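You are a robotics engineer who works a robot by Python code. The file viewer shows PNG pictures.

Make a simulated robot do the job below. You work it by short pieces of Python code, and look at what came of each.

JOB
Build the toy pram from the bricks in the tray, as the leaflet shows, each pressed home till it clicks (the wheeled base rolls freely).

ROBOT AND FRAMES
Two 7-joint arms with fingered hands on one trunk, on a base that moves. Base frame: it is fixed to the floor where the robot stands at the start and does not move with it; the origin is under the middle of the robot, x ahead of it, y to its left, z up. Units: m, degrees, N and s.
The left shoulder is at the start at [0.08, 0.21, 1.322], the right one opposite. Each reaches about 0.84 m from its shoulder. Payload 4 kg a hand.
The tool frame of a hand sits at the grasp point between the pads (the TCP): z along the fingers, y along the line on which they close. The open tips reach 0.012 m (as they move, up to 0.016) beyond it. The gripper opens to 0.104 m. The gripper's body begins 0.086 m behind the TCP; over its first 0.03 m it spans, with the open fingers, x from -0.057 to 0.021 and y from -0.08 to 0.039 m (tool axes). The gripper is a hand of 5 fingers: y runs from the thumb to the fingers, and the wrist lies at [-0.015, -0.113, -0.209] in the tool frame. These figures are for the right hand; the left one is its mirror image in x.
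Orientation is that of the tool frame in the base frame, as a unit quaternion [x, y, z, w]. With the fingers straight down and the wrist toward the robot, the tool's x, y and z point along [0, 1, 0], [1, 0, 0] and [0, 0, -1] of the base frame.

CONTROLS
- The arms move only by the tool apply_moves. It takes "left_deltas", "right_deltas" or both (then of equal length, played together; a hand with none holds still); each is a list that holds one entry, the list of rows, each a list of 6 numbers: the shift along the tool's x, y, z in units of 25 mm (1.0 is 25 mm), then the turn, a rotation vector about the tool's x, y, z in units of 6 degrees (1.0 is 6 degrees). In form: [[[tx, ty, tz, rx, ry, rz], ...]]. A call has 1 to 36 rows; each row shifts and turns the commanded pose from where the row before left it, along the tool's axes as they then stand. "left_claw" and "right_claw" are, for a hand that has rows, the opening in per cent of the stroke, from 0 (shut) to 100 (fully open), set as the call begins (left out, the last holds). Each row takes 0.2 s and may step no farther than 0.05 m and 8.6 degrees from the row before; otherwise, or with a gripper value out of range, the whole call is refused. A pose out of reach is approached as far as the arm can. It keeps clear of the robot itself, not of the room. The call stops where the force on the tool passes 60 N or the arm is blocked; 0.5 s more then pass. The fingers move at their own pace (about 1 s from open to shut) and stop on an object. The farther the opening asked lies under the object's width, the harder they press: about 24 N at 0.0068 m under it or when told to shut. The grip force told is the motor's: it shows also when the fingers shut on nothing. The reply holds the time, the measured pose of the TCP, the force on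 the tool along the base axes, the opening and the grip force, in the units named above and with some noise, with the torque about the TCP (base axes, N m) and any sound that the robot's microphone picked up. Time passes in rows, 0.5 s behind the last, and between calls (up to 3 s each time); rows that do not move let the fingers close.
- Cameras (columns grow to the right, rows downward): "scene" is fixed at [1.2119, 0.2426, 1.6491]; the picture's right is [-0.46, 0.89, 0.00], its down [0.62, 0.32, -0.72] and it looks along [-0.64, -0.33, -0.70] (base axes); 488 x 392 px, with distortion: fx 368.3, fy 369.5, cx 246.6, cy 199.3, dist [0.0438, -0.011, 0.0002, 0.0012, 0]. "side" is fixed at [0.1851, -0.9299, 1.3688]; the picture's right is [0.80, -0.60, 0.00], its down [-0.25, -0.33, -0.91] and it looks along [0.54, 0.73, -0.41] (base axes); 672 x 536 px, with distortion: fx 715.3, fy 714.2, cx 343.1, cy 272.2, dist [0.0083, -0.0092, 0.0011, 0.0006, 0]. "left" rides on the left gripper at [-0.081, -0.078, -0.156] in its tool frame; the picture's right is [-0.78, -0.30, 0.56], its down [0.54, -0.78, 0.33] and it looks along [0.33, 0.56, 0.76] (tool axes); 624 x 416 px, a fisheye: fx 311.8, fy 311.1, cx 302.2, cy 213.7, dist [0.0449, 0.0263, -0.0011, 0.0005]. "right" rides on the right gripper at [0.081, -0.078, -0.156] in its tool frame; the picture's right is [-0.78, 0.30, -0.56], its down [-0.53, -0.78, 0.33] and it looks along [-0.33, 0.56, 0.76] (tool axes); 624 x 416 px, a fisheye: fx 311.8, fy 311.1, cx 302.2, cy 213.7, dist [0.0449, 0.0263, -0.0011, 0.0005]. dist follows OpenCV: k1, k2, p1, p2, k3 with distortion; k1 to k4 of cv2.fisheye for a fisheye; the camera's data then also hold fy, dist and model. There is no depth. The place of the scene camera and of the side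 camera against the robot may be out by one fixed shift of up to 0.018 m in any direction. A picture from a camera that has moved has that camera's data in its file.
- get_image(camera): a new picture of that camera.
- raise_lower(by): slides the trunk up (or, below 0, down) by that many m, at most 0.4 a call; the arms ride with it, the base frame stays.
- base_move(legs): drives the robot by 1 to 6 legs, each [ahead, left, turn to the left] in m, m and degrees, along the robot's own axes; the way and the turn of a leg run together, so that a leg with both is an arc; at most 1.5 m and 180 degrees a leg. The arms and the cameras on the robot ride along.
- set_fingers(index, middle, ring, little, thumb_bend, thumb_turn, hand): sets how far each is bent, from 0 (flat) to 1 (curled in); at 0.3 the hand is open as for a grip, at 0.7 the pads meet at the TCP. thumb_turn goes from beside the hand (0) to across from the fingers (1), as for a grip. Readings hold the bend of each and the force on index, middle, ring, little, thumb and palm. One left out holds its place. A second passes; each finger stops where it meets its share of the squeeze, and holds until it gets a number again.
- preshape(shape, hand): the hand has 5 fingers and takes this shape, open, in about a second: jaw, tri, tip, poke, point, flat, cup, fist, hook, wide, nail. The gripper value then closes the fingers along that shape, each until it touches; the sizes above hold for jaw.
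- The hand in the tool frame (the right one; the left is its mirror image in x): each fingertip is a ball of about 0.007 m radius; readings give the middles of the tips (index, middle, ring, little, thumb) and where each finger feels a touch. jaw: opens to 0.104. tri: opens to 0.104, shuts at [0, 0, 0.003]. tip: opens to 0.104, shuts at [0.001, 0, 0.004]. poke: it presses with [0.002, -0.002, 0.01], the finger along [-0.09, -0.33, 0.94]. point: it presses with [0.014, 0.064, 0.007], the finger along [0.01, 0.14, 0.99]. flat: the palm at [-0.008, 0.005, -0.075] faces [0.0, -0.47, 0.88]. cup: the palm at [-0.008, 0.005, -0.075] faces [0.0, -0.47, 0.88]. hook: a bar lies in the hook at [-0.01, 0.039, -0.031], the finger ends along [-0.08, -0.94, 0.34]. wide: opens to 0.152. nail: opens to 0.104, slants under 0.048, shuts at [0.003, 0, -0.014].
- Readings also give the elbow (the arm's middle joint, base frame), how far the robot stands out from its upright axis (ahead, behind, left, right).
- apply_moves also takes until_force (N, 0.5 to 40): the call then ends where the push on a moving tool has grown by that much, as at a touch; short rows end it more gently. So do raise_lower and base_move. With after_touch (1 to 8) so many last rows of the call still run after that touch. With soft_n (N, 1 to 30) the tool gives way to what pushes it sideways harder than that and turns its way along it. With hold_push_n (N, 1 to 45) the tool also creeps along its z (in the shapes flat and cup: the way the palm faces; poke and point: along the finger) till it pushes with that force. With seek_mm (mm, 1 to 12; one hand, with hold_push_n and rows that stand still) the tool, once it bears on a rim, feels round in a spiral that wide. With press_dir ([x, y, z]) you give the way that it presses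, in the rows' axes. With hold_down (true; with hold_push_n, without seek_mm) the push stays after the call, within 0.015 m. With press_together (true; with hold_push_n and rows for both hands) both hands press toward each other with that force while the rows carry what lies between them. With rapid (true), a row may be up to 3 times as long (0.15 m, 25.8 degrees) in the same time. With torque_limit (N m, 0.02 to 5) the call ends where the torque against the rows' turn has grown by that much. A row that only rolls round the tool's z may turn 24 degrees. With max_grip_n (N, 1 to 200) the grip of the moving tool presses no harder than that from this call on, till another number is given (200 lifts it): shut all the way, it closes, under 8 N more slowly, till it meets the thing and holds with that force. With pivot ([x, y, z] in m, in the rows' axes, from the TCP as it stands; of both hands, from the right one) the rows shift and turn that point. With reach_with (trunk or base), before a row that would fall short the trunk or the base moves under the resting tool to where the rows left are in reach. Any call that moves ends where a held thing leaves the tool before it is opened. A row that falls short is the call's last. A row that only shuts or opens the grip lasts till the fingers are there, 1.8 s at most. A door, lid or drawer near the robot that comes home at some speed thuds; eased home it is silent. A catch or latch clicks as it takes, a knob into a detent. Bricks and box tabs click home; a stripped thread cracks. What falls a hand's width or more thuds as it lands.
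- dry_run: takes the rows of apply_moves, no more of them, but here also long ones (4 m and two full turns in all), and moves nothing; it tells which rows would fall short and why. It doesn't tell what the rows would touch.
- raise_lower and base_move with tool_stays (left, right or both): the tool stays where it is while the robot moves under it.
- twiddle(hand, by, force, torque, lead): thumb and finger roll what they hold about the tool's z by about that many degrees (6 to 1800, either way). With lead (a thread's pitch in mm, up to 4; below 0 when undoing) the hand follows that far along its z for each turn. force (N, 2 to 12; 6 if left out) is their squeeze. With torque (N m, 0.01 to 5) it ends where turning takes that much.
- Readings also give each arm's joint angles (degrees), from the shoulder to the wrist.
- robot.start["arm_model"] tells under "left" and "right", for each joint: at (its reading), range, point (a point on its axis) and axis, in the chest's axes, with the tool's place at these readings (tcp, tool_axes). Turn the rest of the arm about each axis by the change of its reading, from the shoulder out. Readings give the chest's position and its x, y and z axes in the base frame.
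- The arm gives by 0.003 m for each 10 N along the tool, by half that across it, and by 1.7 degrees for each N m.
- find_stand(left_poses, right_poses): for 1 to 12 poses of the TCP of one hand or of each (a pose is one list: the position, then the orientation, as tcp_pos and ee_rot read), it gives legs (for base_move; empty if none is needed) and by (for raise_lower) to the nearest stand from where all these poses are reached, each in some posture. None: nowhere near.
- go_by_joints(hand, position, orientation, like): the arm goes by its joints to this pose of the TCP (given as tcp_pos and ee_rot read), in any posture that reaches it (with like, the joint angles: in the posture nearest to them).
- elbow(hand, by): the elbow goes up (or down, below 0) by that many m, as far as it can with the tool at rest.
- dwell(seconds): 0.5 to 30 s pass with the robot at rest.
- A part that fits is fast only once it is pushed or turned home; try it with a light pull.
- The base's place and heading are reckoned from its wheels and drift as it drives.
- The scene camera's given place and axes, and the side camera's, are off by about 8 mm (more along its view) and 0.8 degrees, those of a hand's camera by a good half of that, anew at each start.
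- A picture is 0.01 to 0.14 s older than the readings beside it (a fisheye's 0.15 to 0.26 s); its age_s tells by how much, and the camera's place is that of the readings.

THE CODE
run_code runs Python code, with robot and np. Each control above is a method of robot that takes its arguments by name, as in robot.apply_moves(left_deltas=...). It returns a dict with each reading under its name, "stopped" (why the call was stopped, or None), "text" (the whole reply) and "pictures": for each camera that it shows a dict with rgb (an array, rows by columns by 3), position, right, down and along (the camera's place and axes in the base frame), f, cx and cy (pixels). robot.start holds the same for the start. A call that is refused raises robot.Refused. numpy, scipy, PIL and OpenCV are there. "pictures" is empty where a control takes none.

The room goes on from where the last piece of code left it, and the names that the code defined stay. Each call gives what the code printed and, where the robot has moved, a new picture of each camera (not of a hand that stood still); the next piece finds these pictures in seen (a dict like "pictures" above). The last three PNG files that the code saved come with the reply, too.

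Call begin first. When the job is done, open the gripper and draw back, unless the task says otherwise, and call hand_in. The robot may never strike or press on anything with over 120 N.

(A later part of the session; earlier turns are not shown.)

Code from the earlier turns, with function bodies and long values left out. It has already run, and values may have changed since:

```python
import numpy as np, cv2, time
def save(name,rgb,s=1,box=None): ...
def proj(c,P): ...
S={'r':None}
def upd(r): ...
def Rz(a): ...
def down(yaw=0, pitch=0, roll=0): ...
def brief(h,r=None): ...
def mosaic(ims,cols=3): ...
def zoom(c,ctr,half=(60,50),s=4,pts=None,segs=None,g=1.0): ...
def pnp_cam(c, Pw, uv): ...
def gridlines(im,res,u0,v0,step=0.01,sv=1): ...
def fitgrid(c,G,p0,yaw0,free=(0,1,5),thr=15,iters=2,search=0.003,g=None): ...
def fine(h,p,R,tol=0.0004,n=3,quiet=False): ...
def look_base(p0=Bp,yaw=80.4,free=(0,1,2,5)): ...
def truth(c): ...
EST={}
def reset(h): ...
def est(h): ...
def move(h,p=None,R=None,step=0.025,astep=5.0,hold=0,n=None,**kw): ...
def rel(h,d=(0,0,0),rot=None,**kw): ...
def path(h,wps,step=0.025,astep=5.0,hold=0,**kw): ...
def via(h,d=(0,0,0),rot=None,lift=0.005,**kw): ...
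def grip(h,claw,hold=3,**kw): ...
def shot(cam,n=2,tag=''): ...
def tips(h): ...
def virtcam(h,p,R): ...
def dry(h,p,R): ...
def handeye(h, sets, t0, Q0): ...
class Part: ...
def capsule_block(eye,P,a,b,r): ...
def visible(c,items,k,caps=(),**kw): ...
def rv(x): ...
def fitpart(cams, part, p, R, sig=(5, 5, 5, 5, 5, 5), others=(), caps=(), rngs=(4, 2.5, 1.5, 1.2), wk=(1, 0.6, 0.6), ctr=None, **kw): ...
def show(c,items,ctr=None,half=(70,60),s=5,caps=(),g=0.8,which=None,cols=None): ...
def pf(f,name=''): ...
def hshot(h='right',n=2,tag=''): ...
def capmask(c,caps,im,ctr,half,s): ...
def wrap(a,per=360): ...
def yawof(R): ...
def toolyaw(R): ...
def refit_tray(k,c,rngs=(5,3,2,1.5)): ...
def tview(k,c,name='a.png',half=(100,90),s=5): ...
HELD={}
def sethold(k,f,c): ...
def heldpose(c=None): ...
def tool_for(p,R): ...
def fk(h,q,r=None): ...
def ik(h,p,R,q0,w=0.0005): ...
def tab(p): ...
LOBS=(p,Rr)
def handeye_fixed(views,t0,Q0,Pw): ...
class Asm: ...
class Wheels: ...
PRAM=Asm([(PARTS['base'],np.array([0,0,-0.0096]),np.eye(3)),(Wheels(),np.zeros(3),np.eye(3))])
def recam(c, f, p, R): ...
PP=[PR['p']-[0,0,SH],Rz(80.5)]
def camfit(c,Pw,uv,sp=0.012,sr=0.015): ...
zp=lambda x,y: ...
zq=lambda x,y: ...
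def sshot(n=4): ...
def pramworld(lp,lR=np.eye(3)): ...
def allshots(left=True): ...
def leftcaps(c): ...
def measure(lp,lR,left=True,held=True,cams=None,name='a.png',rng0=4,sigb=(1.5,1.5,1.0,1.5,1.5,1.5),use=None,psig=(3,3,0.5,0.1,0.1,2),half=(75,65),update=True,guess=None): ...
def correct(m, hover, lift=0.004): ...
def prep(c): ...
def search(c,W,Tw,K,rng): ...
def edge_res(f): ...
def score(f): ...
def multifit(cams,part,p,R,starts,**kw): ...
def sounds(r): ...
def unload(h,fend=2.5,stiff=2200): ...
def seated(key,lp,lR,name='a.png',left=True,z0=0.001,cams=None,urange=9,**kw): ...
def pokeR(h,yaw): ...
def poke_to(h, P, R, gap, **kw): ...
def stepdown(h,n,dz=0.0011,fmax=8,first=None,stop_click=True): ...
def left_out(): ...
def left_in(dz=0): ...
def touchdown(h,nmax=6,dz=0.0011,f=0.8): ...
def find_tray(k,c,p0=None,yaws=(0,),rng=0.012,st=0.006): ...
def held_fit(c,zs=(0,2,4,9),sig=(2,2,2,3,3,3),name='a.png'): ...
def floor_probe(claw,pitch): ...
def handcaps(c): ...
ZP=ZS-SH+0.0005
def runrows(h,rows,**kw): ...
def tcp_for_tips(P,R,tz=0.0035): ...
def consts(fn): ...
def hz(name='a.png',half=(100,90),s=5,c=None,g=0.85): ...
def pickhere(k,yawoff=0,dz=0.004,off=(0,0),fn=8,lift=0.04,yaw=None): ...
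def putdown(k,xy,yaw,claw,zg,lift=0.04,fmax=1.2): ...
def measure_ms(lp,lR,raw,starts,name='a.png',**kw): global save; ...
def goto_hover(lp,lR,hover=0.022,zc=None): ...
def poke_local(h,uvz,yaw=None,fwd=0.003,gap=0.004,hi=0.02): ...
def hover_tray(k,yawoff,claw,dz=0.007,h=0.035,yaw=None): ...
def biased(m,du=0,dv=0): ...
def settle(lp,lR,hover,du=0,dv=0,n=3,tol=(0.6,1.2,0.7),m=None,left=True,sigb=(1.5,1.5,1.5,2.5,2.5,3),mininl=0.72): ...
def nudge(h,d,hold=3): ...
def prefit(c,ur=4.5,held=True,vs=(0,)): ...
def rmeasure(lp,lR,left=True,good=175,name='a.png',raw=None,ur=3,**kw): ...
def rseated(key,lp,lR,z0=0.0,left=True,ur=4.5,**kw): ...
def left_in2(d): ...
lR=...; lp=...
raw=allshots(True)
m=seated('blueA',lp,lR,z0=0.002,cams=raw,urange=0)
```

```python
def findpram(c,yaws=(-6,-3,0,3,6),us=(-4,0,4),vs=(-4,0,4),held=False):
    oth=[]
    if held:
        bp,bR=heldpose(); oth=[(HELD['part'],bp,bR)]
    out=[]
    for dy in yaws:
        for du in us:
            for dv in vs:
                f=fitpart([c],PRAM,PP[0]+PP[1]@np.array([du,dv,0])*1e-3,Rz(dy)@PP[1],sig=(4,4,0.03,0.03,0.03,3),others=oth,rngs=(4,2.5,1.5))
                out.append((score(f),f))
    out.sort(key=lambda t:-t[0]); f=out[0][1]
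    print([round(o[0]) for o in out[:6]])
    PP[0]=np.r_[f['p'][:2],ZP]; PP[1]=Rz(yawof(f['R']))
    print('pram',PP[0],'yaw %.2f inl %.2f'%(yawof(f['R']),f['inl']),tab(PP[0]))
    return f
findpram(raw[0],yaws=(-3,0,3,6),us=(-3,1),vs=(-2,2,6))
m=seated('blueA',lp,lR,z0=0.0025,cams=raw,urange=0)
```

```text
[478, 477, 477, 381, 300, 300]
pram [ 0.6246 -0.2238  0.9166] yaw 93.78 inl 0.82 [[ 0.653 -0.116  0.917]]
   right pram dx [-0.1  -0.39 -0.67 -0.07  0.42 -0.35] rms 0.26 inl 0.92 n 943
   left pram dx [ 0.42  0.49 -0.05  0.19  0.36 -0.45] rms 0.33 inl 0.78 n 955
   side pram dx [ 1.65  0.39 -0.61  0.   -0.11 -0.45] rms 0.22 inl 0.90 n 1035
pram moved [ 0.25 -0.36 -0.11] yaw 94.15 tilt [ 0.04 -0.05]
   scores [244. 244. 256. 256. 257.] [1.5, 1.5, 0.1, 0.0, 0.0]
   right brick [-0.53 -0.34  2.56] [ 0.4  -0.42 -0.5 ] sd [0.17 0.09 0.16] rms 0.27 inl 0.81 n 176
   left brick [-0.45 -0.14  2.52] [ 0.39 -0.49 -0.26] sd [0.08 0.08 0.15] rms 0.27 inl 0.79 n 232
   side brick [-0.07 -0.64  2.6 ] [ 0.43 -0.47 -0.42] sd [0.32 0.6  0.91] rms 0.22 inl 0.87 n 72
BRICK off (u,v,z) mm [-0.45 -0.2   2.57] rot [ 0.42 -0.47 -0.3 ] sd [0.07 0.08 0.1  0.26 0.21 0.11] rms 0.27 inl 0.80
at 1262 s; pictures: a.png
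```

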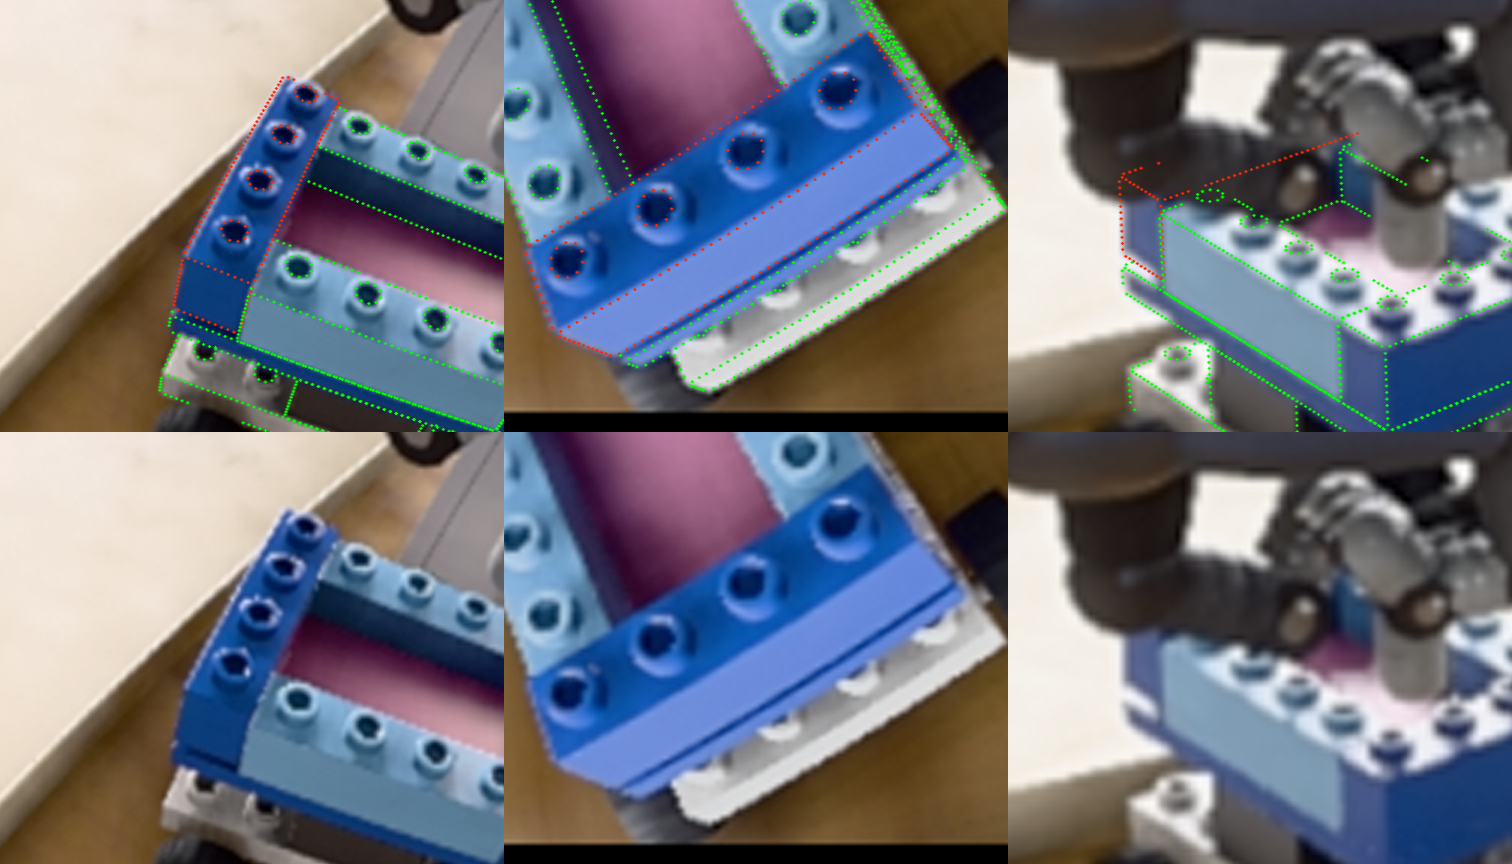

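```python
path('left',[(est('left')[0]+[0,0.03,0.02],est('left')[1]),(LOBS[0]+[0.008,0.055,0.02],LOBS[1])],step=0.02,quiet=True,hold=1)
rel('right',[0,0,0.02],step=0.015,quiet=True)
upd(robot.preshape(shape='tip',hand='right'))
Rg=down(yawof(PP[1])-90)
Pg,_=pramworld(np.array([-0.022,0,0.0256+0.010+0.0035]))
print(dry('right',Pg,Rg))
path('right',[(Pg+[0,0,0.06],Rg),(Pg+[0,0,0.025],Rg,0.008)],step=0.015,hold=3,claw=78)
raw=allshots(True); prefit(raw[0],3,held=False)
Rg=down(yawof(PP[1])-90)
Pg,_=pramworld(np.array([-0.022,0,0.0256+0.010+0.0035]))
r=move('right',Pg,Rg,step=0.004,hold=2,until_force=3)
hz()
```

```text
every row is in reach
r p=[ 0.6271 -0.2458  0.9818] yaw=3.6 z=[ 0.    -0.003 -1.   ] F=[0.6, -0.5, -0.4] M=[0.02, 0.0, -0.02] w=0.0829 g=0.0 ff=[0.1, 0.0, 0.0, 0.0, 0.0, 0.1] | right joints allow a turn about the tool's z of: [80.0, -190.0]
prefit moved [-0.1  0.7] yaw 93.75 inl 0.86 score 531
r p=[ 0.6289 -0.2468  0.9564] yaw=3.6 z=[ 0.    -0.003 -1.   ] F=[0.0, -0.6, 0.2] M=[0.02, 0.02, 0.01] w=0.0829 g=0.1 ff=[0.1, 0.1, 0.1, 0.0, 0.1, 0.1] | right joints allow a turn about the tool's z of: [90.0, -190.0]
at 1272 s; pictures: scene, right, left, side, a.png
```

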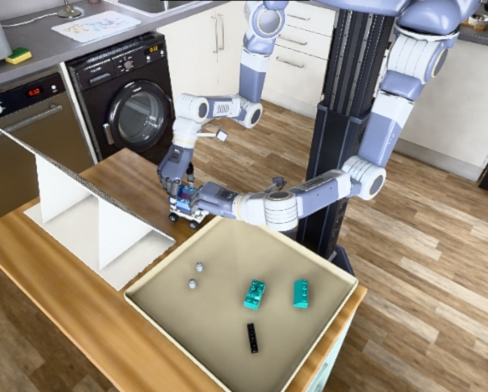

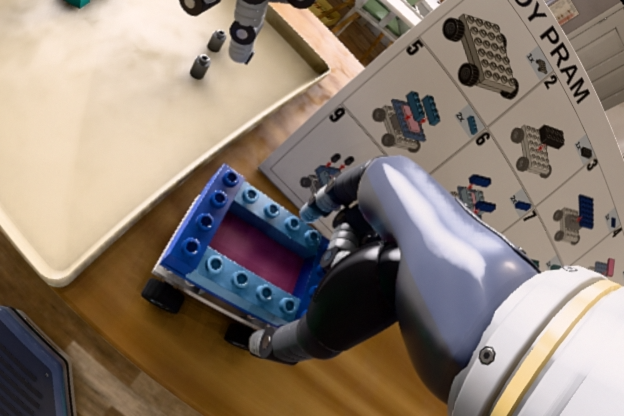

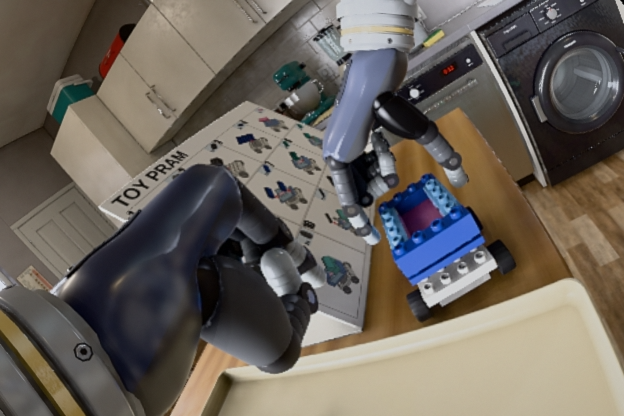

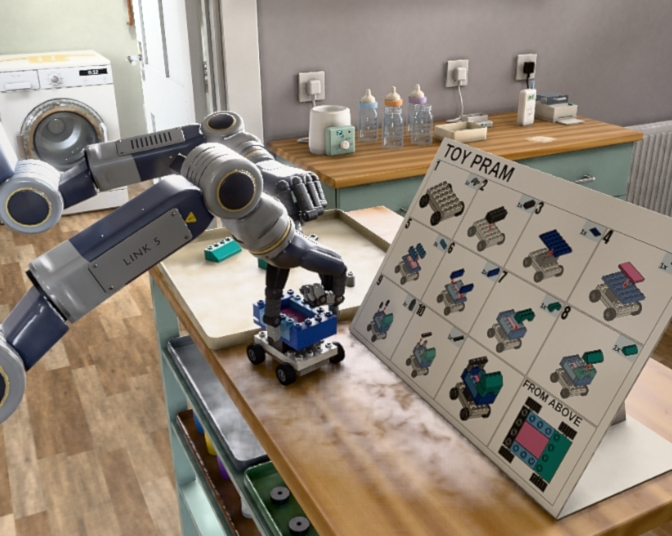

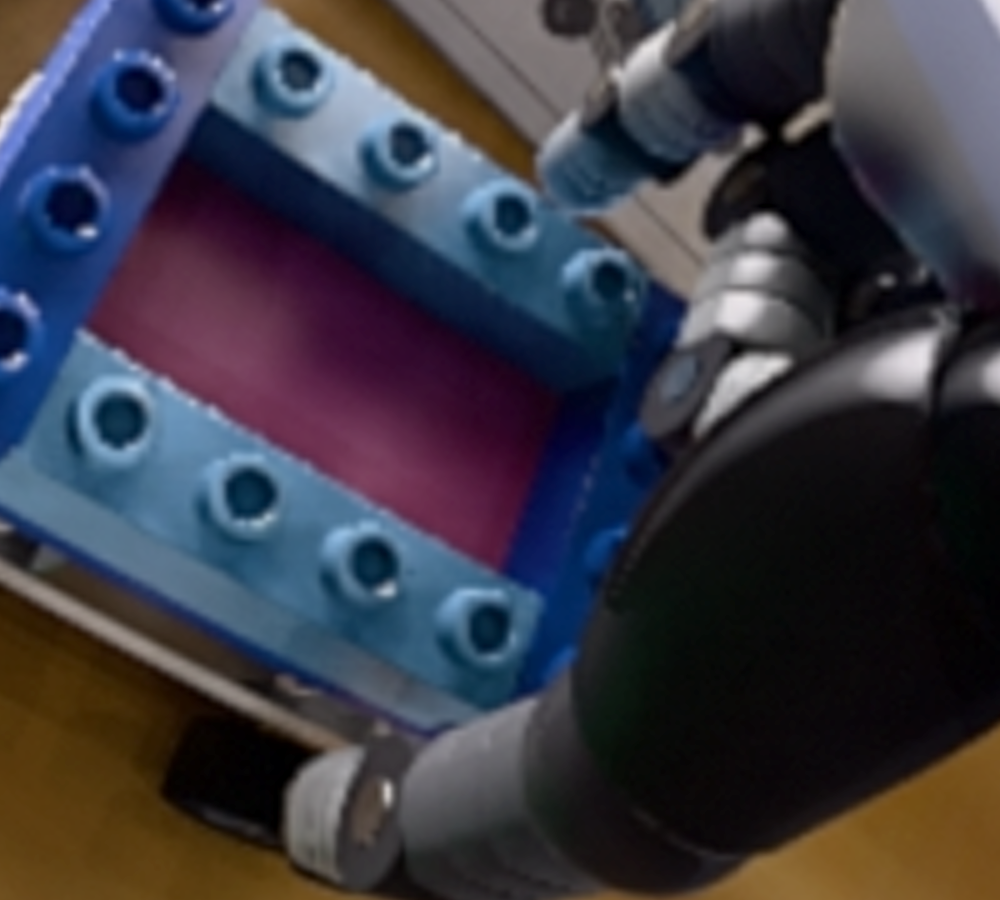

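```python
r=rel('right',[-0.0012,0,-0.0058],step=0.003,hold=2,until_force=3)
grip('right',0,hold=7,max_grip_n=8)
print(S['r']['right_touch'])
raw=allshots(True); prefit(raw[0],3,held=False,vs=(-2,0,2))
p0,R0=est('right')
tP=R0.T@(PP[0]-p0); QP=R0.T@PP[1]
goal=(np.array([0.622,-0.276,ZP]),Rz(81.0))
Rn=Rz(81.0-yawof(PP[1]))@R0
pn=goal[0]-Rn@tP; pn[2]=p0[2]
print(pn-p0)
move('right',pn,Rn,step=0.004,astep=1.0,hold=3)
PP[0]=goal[0].copy(); PP[1]=goal[1].copy()
raw=allshots(True); findpram(raw[0],yaws=(-3,0,3),us=(-2,2),vs=(-2,2))
m=seated('blueA',lp,lR,z0=0.0025,cams=raw,urange=0)
```

```text
r p=[ 0.6255 -0.2453  0.9494] yaw=3.6 z=[ 0.    -0.003 -1.   ] F=[0.0, 0.2, -0.2] M=[0.0, 0.01, 0.01] w=0.0829 g=0.0 ff=[0.1, 0.0, 0.0, 0.0, 0.1, 0.1] | right joints allow a turn about the tool's z of: [90.0, -190.0]
r p=[ 0.6255 -0.2453  0.9494] yaw=3.6 z=[ 0.    -0.003 -1.   ] F=[-0.7, 0.3, 0.4] M=[-0.02, 0.02, -0.02] w=0.059 g=8.3 ff=[6.9, 0.0, 0.0, 0.0, 7.0, 0.0] | right joints allow a turn about the tool's z of: [90.0, -190.0]
[[0.0007, 0.0328, 0.0031], None, None, None, [-0.0008, -0.0307, 0.0029]]
prefit moved [ 0.4 -0.5] yaw 93.95 inl 0.83 score 409
[-0.0086 -0.0523  0.    ]
r p=[ 0.6158 -0.2982  0.9498] yaw=-9.1 z=[-0.004  0.005 -1.   ] F=[-0.4, 0.4, 0.2] M=[0.01, -0.04, 0.02] w=0.0587 g=7.9 ff=[6.6, 0.0, 0.0, 0.0, 7.0, 0.1] | right joints allow a turn about the tool's z of: [80.0, -200.0]
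[398, 374, 366, 350, 339, 303]
pram [ 0.6217 -0.2758  0.9166] yaw 81.14 inl 0.78 [[ 0.659 -0.168  0.917]]
   right pram dx [-0.19 -0.19 -0.16 -0.08  0.31 -0.14] rms 0.24 inl 0.89 n 849
   left pram dx [-0.11 -0.15 -0.16  0.01  0.27 -0.05] rms 0.31 inl 0.78 n 974
   side pram dx [ 1.06  0.73 -0.42 -0.04 -0.05 -0.03] rms 0.26 inl 0.87 n 840
pram moved [ 0.02 -0.03  0.03] yaw 81.22 tilt [0.09 0.05]
   scores [171. 245. 245. 245. 245.] [3.4, 0.0, 0.0, 0.0, 0.0]
   right brick [ 0.23 -0.01  2.94] [ 0.34 -2.11  0.  ] sd [0.12 0.06 0.11] rms 0.34 inl 0.75 n 229
   left brick [-0.01 -0.04  2.9 ] [ 0.37 -2.09 -0.4 ] sd [0.1  0.26 0.39] rms 0.25 inl 0.83 n 203
   side brick [-0.06 -0.41  2.95] [ 0.32 -2.1   0.3 ] sd [0.3  0.44 0.83] rms 0.17 inl 0.95 n 44
BRICK off (u,v,z) mm [ 0.21 -0.09  2.96] rot [ 0.33 -2.11 -0.04] sd [0.08 0.06 0.08 0.22 0.19 0.11] rms 0.31 inl 0.80
at 1282 s; pictures: scene, right, side, a.png
```

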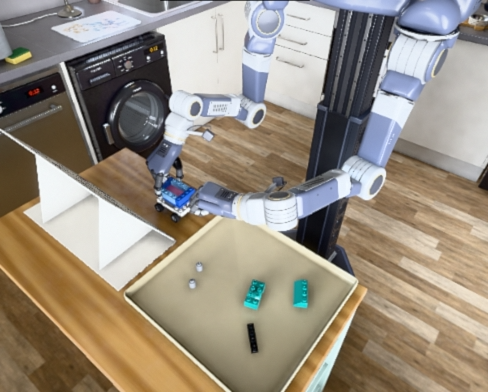

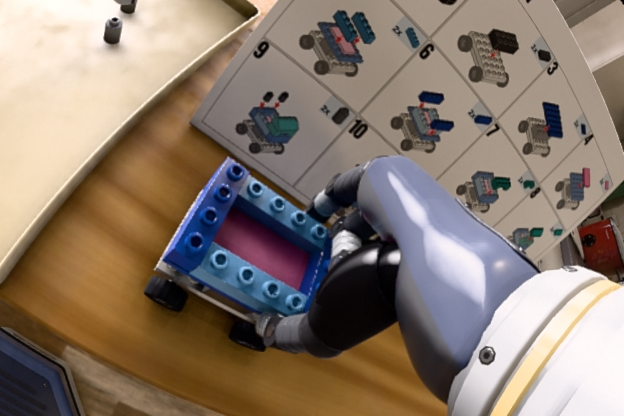

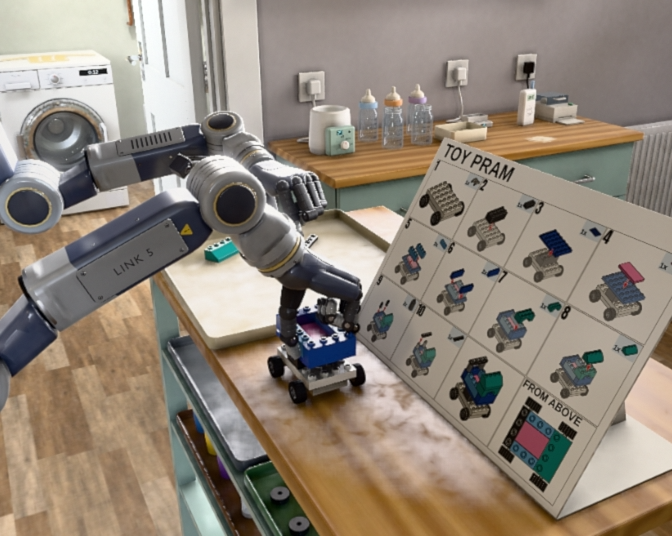

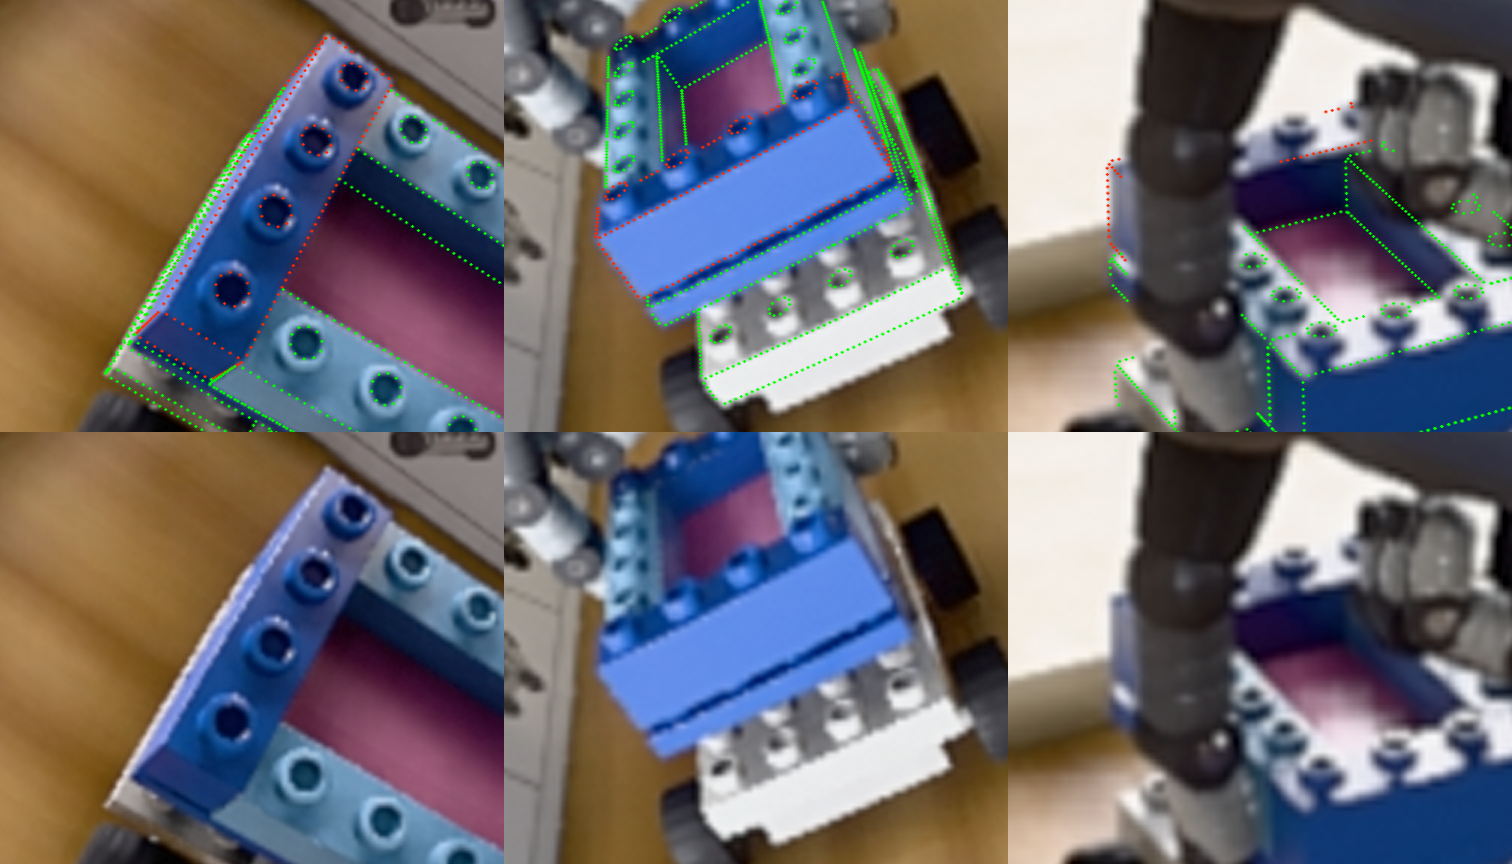

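```python
grip('right',0,hold=3,max_grip_n=18)
stepdown('right',6,dz=0.0011,fmax=4.5,stop_click=False)
raw=allshots(True); prefit(raw[0],3,held=False)
PtL,RpL=poke_local('left',[0.040,0.008,0.0492+0.003],yaw=yawof(PP[1])-180,fwd=0.002,gap=0.002)
def fingerview(h,target,name='a.png'):
    raw=allshots(True); ims=[]
    T0=tips(h)[0]
    for c,hf,s in zip(raw[:2],((40,36),(40,36)),(9,9)):
        f=fitpart([c],PRAM,PP[0],PP[1],sig=(2,2,2,0.3,0.3,0.5),rngs=(2.5,1.5,1.2))
        loc=lambda q: f['p']+f['R']@np.array(q)
        ring=np.array([loc(np.array(target)+[0.0048*np.cos(a),0.0048*np.sin(a),0]) for a in np.linspace(0,6.28,24)])
        col=np.array([loc(np.array(target)+[0,0,z]) for z in (0,0.002,0.004,0.006,0.008,0.010)])
        ims.append(zoom(c,np.array(proj(c,loc(target))).reshape(-1),hf,s,pts=proj(c,np.vstack([ring,col])),g=0.75))
    save(name,mosaic(ims,2))
fingerview('left',[0.040,0.008,0.0522])
```

```text
r p=[ 0.6158 -0.2981  0.9499] yaw=-9.1 z=[-0.004  0.005 -1.   ] F=[-0.1, 0.4, -0.6] M=[0.0, -0.05, 0.04] w=0.0555 g=17.7 ff=[16.7, 0.0, 0.0, 0.0, 17.1, 0.0] | right joints allow a turn about the tool's z of: [80.0, -200.0]
down 1.1 p [0.6154, -0.2982, 0.9495] F [-0.34  0.27  0.3 ] ff [17.0, 0.1, 17.2] tip [-0.8 35.7  3.8] []
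down 2.2 p [0.616, -0.2961, 0.9489] F [-1.07  0.12  3.09] ff [16.5, 0.0, 17.6] tip [ 0.9 35.8  3.8] []
down 3.3 p [0.616, -0.2964, 0.9486] F [-1.68  0.03  5.36] ff [16.3, 0.0, 17.9] tip [ 0.9 35.8  3.8] []
prefit moved [1.5 1.8] yaw 81.00 inl 0.78 score 385
tip local [42.3  9.7 59.8]
at 1290 s; pictures: scene, right, left, side, a.png
```

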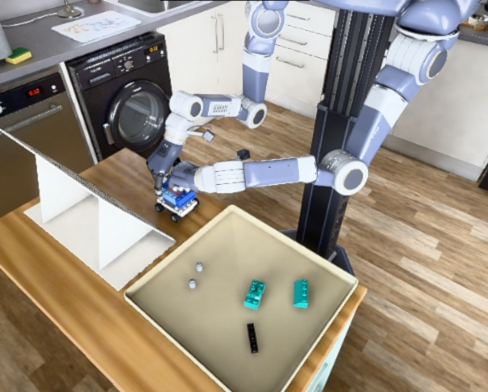

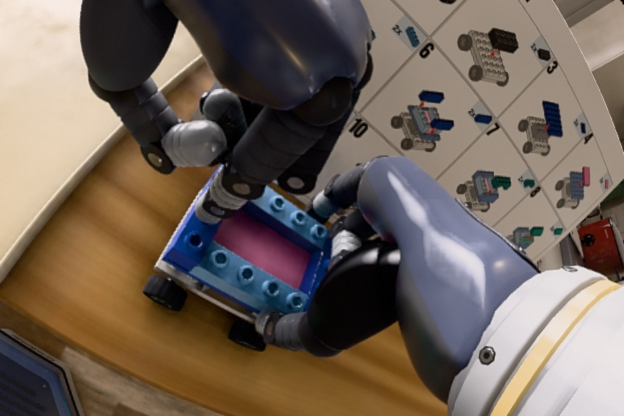

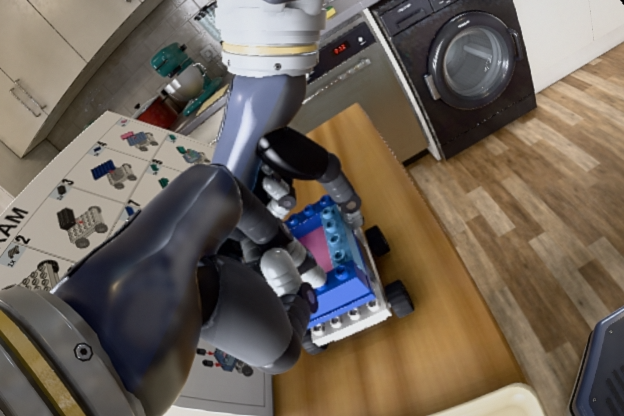

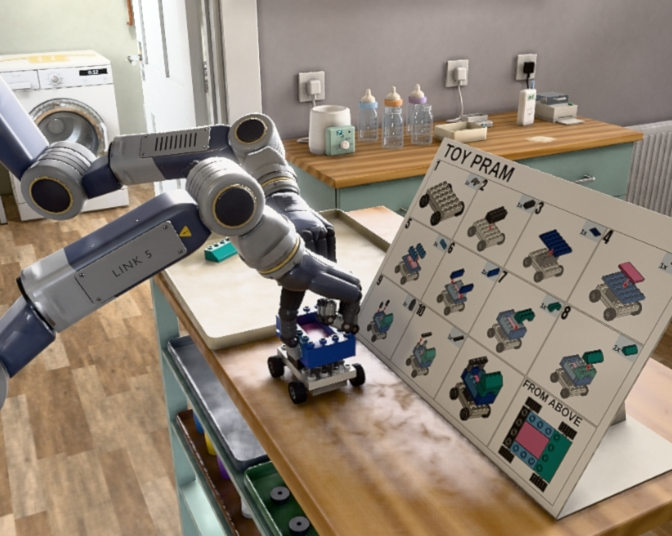

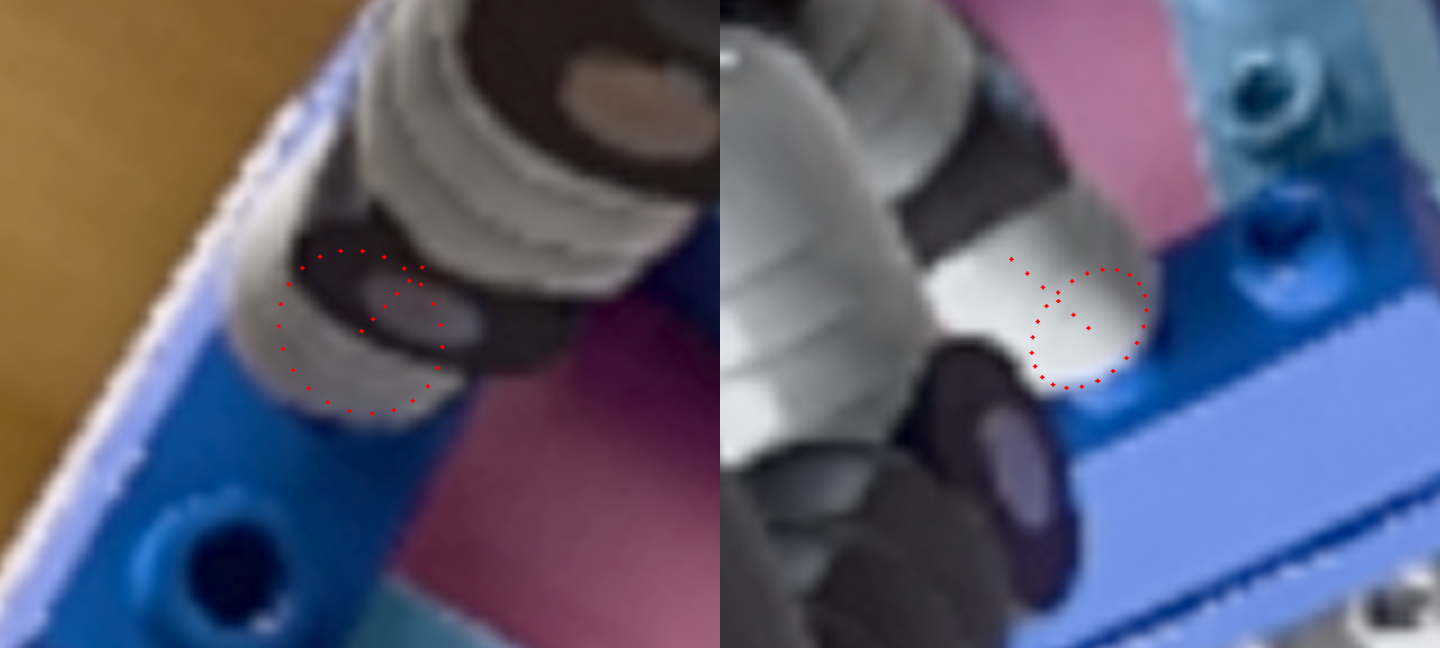

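```python
def press(h,n,dz=0.0012,fmax=14,drop=4.0):
    pk=0
    for k in range(n):
        p,Rr=est(h); v=(Rr.T@np.array([0,0,-dz]))/0.025
        r=upd(robot.apply_moves(**{h+'_deltas':[[list(map(float,v))+[0.,0.,0.]]+[[0.]*6]*2]}))
        EST[h][0]=p+np.array([0,0,-dz])
        F=np.array(r[h+'_mean force']); o='left' if h=='right' else 'right'
        print('%.1f'%((k+1)*dz*1e3),'z',r[h+'_tcp_pos'][2],'F',F,'ff',[r[h+'_finger forces'][i] for i in (0,1,4)],'other',r.get(o+'_mean force'),sounds(r))
        if sounds(r): return 'click'
        if F[2]>fmax: return 'fmax'
        if pk-F[2]>drop: return 'drop'
        pk=max(pk,F[2])
    return 'n'
nudge('left',PP[1]@np.array([-0.001,-0.0012,0]),hold=2)
print(press('left',16,fmax=13.5))
m=rseated('blueA',lp,lR,z0=0.001,ur=1.5)
```

```text
nudge [ 1.  -1.2  0. ] F [-0.1, -0.27, 0.0] []
1.2 z 0.978 F [-0.33  0.21  0.02] ff [0.0, 0.0, 0.0] other [-1.65, 0.16, 5.82] []
2.4 z 0.9791 F [ 0.29 -0.03  1.32] ff [0.9, 0.0, 0.1] other [-1.36, -0.11, 5.11] []
3.6 z 0.9786 F [-0.29 -0.53  2.8 ] ff [3.6, 0.0, 0.0] other [-1.0, 0.26, 5.2] []
4.8 z 0.9768 F [0.   0.6  4.81] ff [4.0, 0.0, 0.0] other [-0.94, -0.91, 4.86] []
6.0 z 0.9771 F [-0.75  0.28  5.92] ff [5.9, 0.0, 0.0] other [-0.61, -0.01, 4.45] []
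7.2 z 0.9769 F [0.34 0.83 7.67] ff [7.6, 0.1, 0.0] other [-0.91, -0.75, 4.52] []
8.4 z 0.9769 F [-0.23  0.51  8.44] ff [9.0, 0.1, 0.0] other [-0.25, -0.33, 4.36] []
9.6 z 0.9768 F [-1.8   0.61 10.61] ff [10.5, 0.0, 0.1] other [-0.21, -0.32, 4.59] []
10.8 z 0.9749 F [-2.23  0.85 10.92] ff [11.1, 0.1, 0.0] other [0.1, -0.27, 4.23] []
12.0 z 0.9758 F [-1.38  0.61 11.7 ] ff [10.8, 0.0, 0.0] other [-0.22, -0.22, 4.46] []
13.2 z 0.9749 F [-0.45 -2.97 12.87] ff [12.6, 0.1, 0.0] other [0.95, 2.95, 3.34] ['heard: click']
click
prefit moved [ 3. -1.] yaw 80.68 inl 0.68 score 287
   right pram dx [ 0.22  0.49 -0.47  0.22  0.32  0.2 ] rms 0.26 inl 0.87 n 765
   left pram dx [-0.66 -0.74  0.09  0.04  0.16 -0.1 ] rms 0.32 inl 0.75 n 729
   side pram dx [ 1.36 -0.16 -0.88 -0.12 -0.05 -0.17] rms 0.30 inl 0.82 n 859
pram moved [ 0.2   0.11 -0.01] yaw 80.79 tilt [ 0.04 -0.05]
   scores [94. 95. 95. 95. 90.] [0.2, 0.1, 0.0, 0.1, 3.4]
   right brick [-0.25  1.01  0.33] [ 0.77  1.1  -0.48] sd [0.21 0.17 0.33] rms 0.31 inl 0.78 n 89
   left brick [-0.75  0.31  0.31] [ 0.74  1.04 -1.1 ] sd [0.13 0.2  0.42] rms 0.31 inl 0.73 n 113
   side brick [-1.22  0.23  0.29] [ 0.7   1.08 -0.76] sd [0.32 0.44 0.87] rms 0.22 inl 0.99 n 51
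BRICK off (u,v,z) mm [-0.64  0.41  0.31] rot [ 0.75  1.07 -1.15] sd [0.13 0.19 0.16 0.41 0.37 0.29] rms 0.34 inl 0.76
at 1303 s; pictures: scene, left, side, a.png
```

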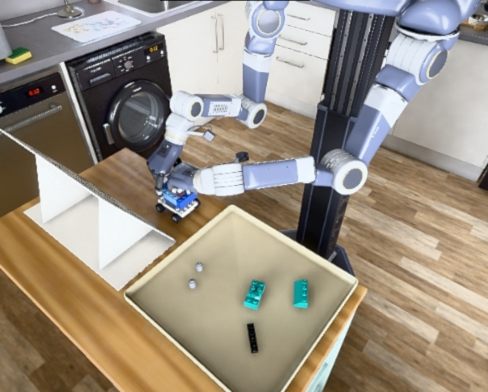

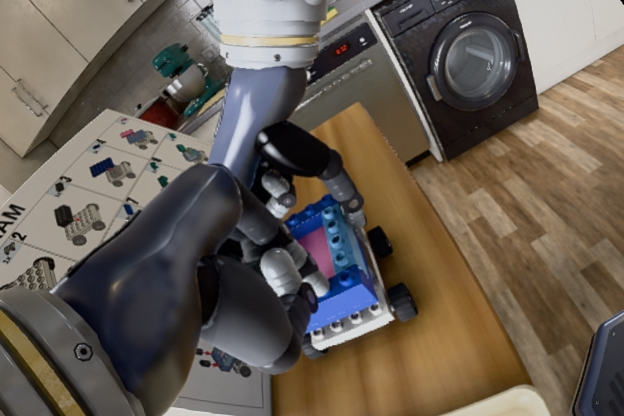

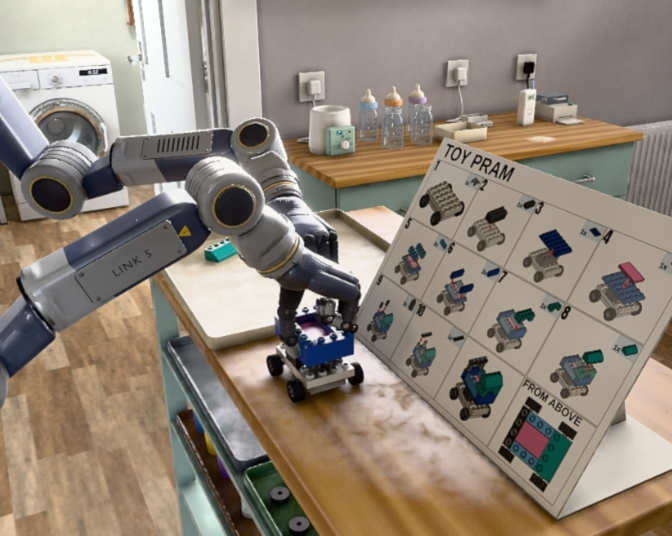

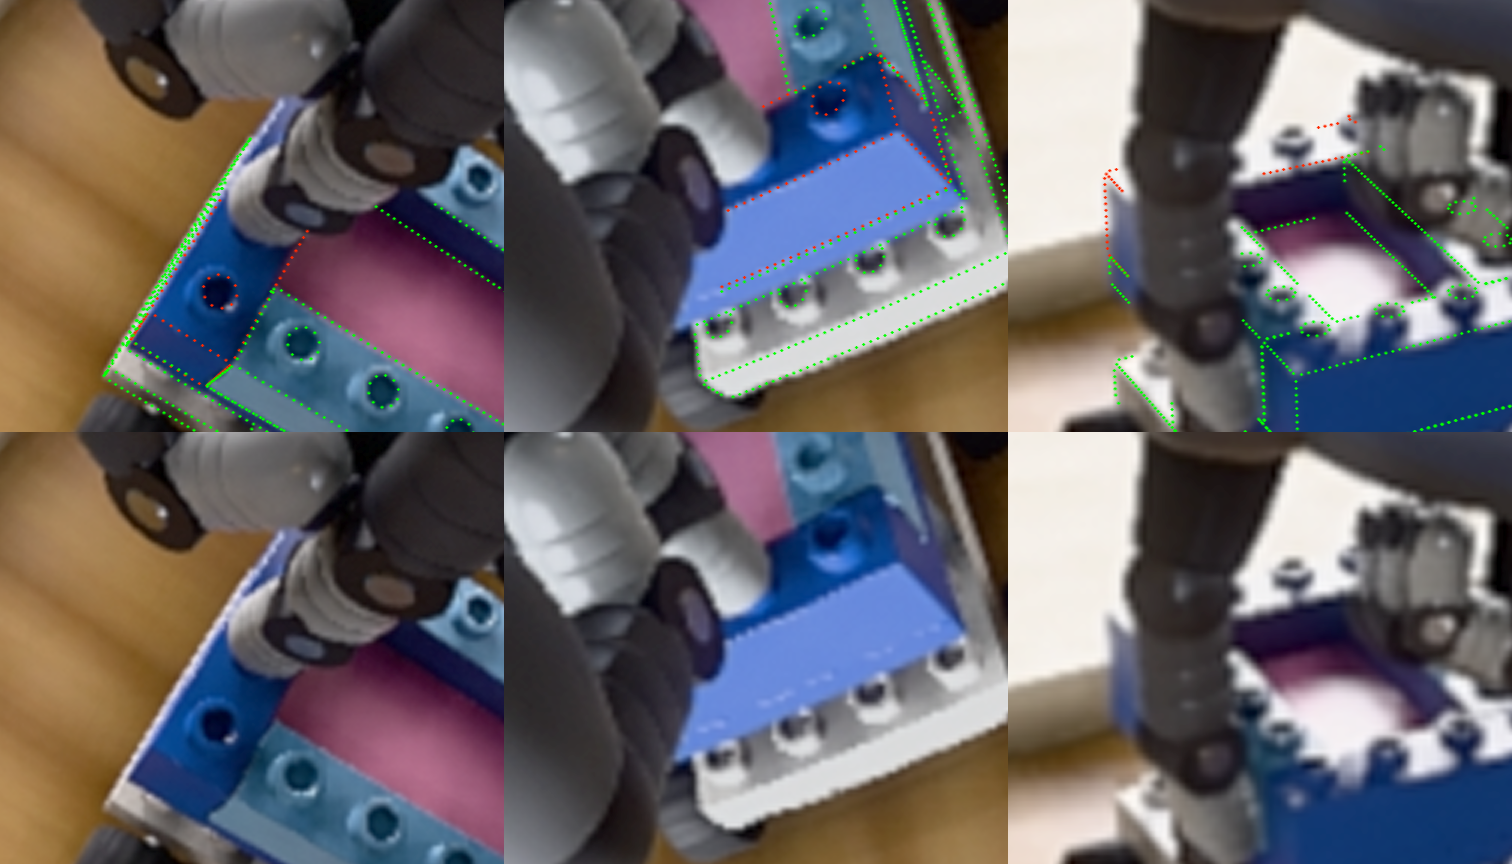

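```python
import inspect
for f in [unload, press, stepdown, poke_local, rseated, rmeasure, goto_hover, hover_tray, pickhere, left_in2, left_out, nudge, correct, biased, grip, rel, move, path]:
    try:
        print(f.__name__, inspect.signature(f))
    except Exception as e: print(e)
unload('left',stiff=1400)
print(brief(S['r']) if 'r' in S else '')
```

```text
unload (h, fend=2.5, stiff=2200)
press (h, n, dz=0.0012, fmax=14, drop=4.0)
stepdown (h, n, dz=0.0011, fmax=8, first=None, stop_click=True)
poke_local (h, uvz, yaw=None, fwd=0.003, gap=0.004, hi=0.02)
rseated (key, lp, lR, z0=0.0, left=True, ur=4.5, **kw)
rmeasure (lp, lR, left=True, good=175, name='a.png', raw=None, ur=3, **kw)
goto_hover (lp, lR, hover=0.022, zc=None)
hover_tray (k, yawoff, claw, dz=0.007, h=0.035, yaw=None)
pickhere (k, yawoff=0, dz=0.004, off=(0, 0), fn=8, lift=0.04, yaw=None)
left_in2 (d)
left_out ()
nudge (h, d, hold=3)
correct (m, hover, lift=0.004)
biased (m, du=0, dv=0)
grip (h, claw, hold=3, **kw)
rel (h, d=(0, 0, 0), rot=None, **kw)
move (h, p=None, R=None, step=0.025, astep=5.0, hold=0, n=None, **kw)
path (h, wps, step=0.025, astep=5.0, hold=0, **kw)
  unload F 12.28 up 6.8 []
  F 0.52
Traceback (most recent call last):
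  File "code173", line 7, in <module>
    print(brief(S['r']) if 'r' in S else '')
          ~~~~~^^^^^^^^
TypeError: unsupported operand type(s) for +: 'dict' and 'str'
at 1306 s; pictures: scene, right, side
```

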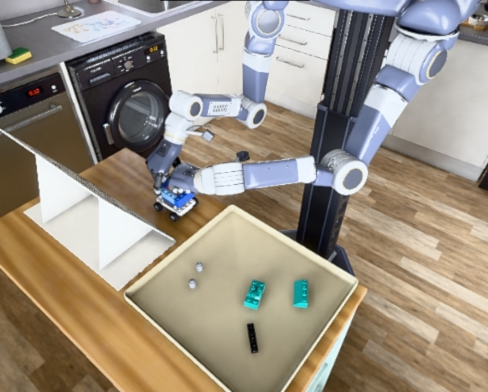

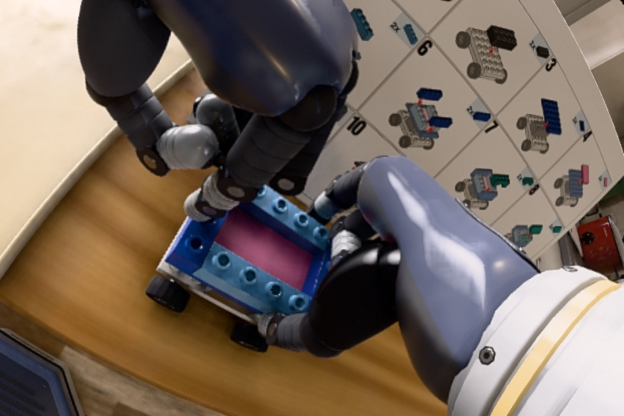

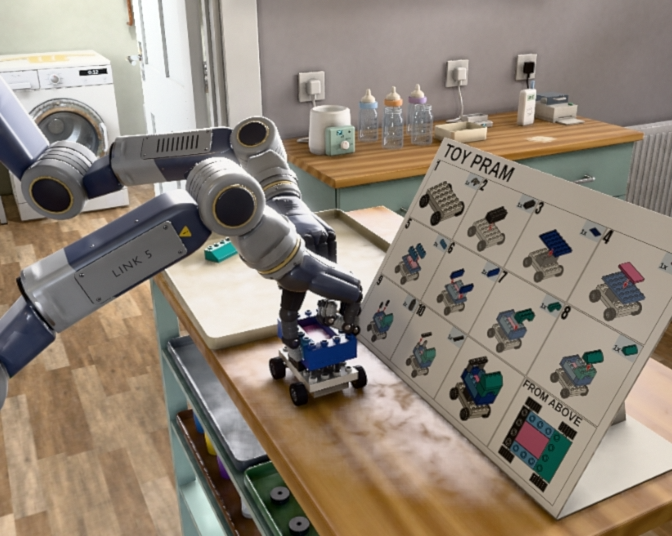

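```python
rel('left',(0,0,0.016),hold=2)
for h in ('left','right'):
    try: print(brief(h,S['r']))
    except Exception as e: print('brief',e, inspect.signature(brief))
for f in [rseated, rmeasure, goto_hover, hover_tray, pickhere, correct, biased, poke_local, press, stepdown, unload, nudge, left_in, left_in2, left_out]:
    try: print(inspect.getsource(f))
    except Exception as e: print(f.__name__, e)
```

```text
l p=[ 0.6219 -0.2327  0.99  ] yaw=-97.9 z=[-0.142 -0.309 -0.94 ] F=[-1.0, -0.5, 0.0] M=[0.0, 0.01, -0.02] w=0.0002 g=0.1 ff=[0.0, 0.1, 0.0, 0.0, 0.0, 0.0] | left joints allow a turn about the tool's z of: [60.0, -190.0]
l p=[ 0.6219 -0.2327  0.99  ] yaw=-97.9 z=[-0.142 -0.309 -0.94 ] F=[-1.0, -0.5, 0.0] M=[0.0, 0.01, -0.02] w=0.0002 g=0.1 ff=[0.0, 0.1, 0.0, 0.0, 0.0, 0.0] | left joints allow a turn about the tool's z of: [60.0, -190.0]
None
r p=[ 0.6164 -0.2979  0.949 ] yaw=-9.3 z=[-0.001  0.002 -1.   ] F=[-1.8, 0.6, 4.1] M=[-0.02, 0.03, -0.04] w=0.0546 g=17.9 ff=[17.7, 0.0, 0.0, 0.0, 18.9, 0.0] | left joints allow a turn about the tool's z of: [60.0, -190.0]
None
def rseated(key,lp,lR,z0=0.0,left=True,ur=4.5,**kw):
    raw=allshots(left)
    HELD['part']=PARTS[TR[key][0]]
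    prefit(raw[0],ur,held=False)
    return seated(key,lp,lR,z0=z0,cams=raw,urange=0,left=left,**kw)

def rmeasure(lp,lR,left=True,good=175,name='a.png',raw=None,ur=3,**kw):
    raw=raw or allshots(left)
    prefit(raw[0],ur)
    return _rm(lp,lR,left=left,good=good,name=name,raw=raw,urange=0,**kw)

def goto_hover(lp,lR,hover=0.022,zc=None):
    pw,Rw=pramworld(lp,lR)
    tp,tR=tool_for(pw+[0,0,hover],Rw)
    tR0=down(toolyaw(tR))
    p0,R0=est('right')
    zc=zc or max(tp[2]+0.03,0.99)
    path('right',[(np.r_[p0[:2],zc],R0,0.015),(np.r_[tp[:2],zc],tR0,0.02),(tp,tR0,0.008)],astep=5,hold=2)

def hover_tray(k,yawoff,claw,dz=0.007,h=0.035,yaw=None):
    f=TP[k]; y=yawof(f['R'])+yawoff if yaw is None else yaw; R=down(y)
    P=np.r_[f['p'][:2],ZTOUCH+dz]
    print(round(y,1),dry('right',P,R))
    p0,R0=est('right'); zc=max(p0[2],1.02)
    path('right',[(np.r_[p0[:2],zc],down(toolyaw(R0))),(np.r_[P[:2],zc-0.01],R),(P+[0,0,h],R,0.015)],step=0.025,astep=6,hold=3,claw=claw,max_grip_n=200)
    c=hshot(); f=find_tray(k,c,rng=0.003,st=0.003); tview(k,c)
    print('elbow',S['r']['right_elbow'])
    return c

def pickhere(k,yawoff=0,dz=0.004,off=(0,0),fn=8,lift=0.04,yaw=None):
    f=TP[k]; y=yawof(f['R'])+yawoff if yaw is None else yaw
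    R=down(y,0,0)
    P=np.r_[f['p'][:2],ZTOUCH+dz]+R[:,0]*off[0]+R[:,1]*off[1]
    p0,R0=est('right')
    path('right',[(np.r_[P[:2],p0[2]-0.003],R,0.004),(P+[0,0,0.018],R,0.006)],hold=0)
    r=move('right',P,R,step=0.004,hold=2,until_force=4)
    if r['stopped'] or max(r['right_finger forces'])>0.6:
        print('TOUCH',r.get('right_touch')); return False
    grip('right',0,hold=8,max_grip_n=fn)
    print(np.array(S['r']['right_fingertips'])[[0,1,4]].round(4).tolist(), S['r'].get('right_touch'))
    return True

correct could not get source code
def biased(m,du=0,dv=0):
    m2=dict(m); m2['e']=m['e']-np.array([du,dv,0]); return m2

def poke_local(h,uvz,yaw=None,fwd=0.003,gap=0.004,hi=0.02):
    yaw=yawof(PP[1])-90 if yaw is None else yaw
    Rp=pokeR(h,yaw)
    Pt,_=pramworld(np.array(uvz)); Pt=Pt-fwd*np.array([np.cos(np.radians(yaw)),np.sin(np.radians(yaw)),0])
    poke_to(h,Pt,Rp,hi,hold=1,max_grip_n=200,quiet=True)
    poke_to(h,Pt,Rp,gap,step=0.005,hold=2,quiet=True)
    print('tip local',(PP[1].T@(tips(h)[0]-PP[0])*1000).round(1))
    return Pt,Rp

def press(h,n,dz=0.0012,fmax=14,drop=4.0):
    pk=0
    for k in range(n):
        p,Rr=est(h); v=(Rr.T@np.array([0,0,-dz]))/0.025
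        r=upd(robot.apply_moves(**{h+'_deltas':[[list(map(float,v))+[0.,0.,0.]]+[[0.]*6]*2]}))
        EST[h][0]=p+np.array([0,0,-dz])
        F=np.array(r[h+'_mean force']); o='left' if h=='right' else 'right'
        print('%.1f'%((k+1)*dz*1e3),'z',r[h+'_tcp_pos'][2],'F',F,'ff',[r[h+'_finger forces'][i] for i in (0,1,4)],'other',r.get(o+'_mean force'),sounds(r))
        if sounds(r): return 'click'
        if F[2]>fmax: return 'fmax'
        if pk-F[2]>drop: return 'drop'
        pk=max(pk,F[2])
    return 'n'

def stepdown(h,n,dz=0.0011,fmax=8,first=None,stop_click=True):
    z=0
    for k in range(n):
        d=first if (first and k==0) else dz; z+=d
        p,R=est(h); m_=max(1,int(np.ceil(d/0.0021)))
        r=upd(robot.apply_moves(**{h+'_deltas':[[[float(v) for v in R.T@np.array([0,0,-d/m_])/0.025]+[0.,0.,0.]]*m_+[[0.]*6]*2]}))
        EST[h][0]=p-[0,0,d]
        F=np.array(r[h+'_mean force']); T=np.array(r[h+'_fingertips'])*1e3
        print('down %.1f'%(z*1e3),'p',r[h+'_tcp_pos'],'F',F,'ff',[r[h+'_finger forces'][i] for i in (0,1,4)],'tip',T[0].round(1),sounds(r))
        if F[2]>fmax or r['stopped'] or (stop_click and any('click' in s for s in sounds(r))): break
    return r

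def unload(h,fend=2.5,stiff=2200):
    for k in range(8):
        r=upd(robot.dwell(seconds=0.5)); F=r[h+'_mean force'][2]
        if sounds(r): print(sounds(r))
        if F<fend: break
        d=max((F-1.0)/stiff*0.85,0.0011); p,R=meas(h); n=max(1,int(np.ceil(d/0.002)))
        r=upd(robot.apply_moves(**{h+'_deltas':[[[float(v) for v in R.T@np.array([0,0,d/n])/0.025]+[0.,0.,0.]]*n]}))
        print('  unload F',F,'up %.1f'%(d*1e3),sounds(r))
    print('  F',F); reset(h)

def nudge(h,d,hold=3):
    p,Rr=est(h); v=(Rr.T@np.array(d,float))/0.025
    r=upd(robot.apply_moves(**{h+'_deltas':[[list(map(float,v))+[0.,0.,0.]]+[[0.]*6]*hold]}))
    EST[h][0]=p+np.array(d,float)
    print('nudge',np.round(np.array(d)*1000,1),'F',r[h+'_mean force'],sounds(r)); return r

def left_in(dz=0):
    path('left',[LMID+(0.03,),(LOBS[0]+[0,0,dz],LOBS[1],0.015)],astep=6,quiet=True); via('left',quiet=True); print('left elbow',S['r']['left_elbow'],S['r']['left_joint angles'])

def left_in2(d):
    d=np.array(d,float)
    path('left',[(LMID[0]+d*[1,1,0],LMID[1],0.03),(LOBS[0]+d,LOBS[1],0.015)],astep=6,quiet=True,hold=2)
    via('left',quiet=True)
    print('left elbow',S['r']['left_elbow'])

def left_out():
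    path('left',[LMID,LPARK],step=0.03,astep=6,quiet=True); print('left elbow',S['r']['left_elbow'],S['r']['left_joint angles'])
at 1307 s; pictures: scene, left, side
```

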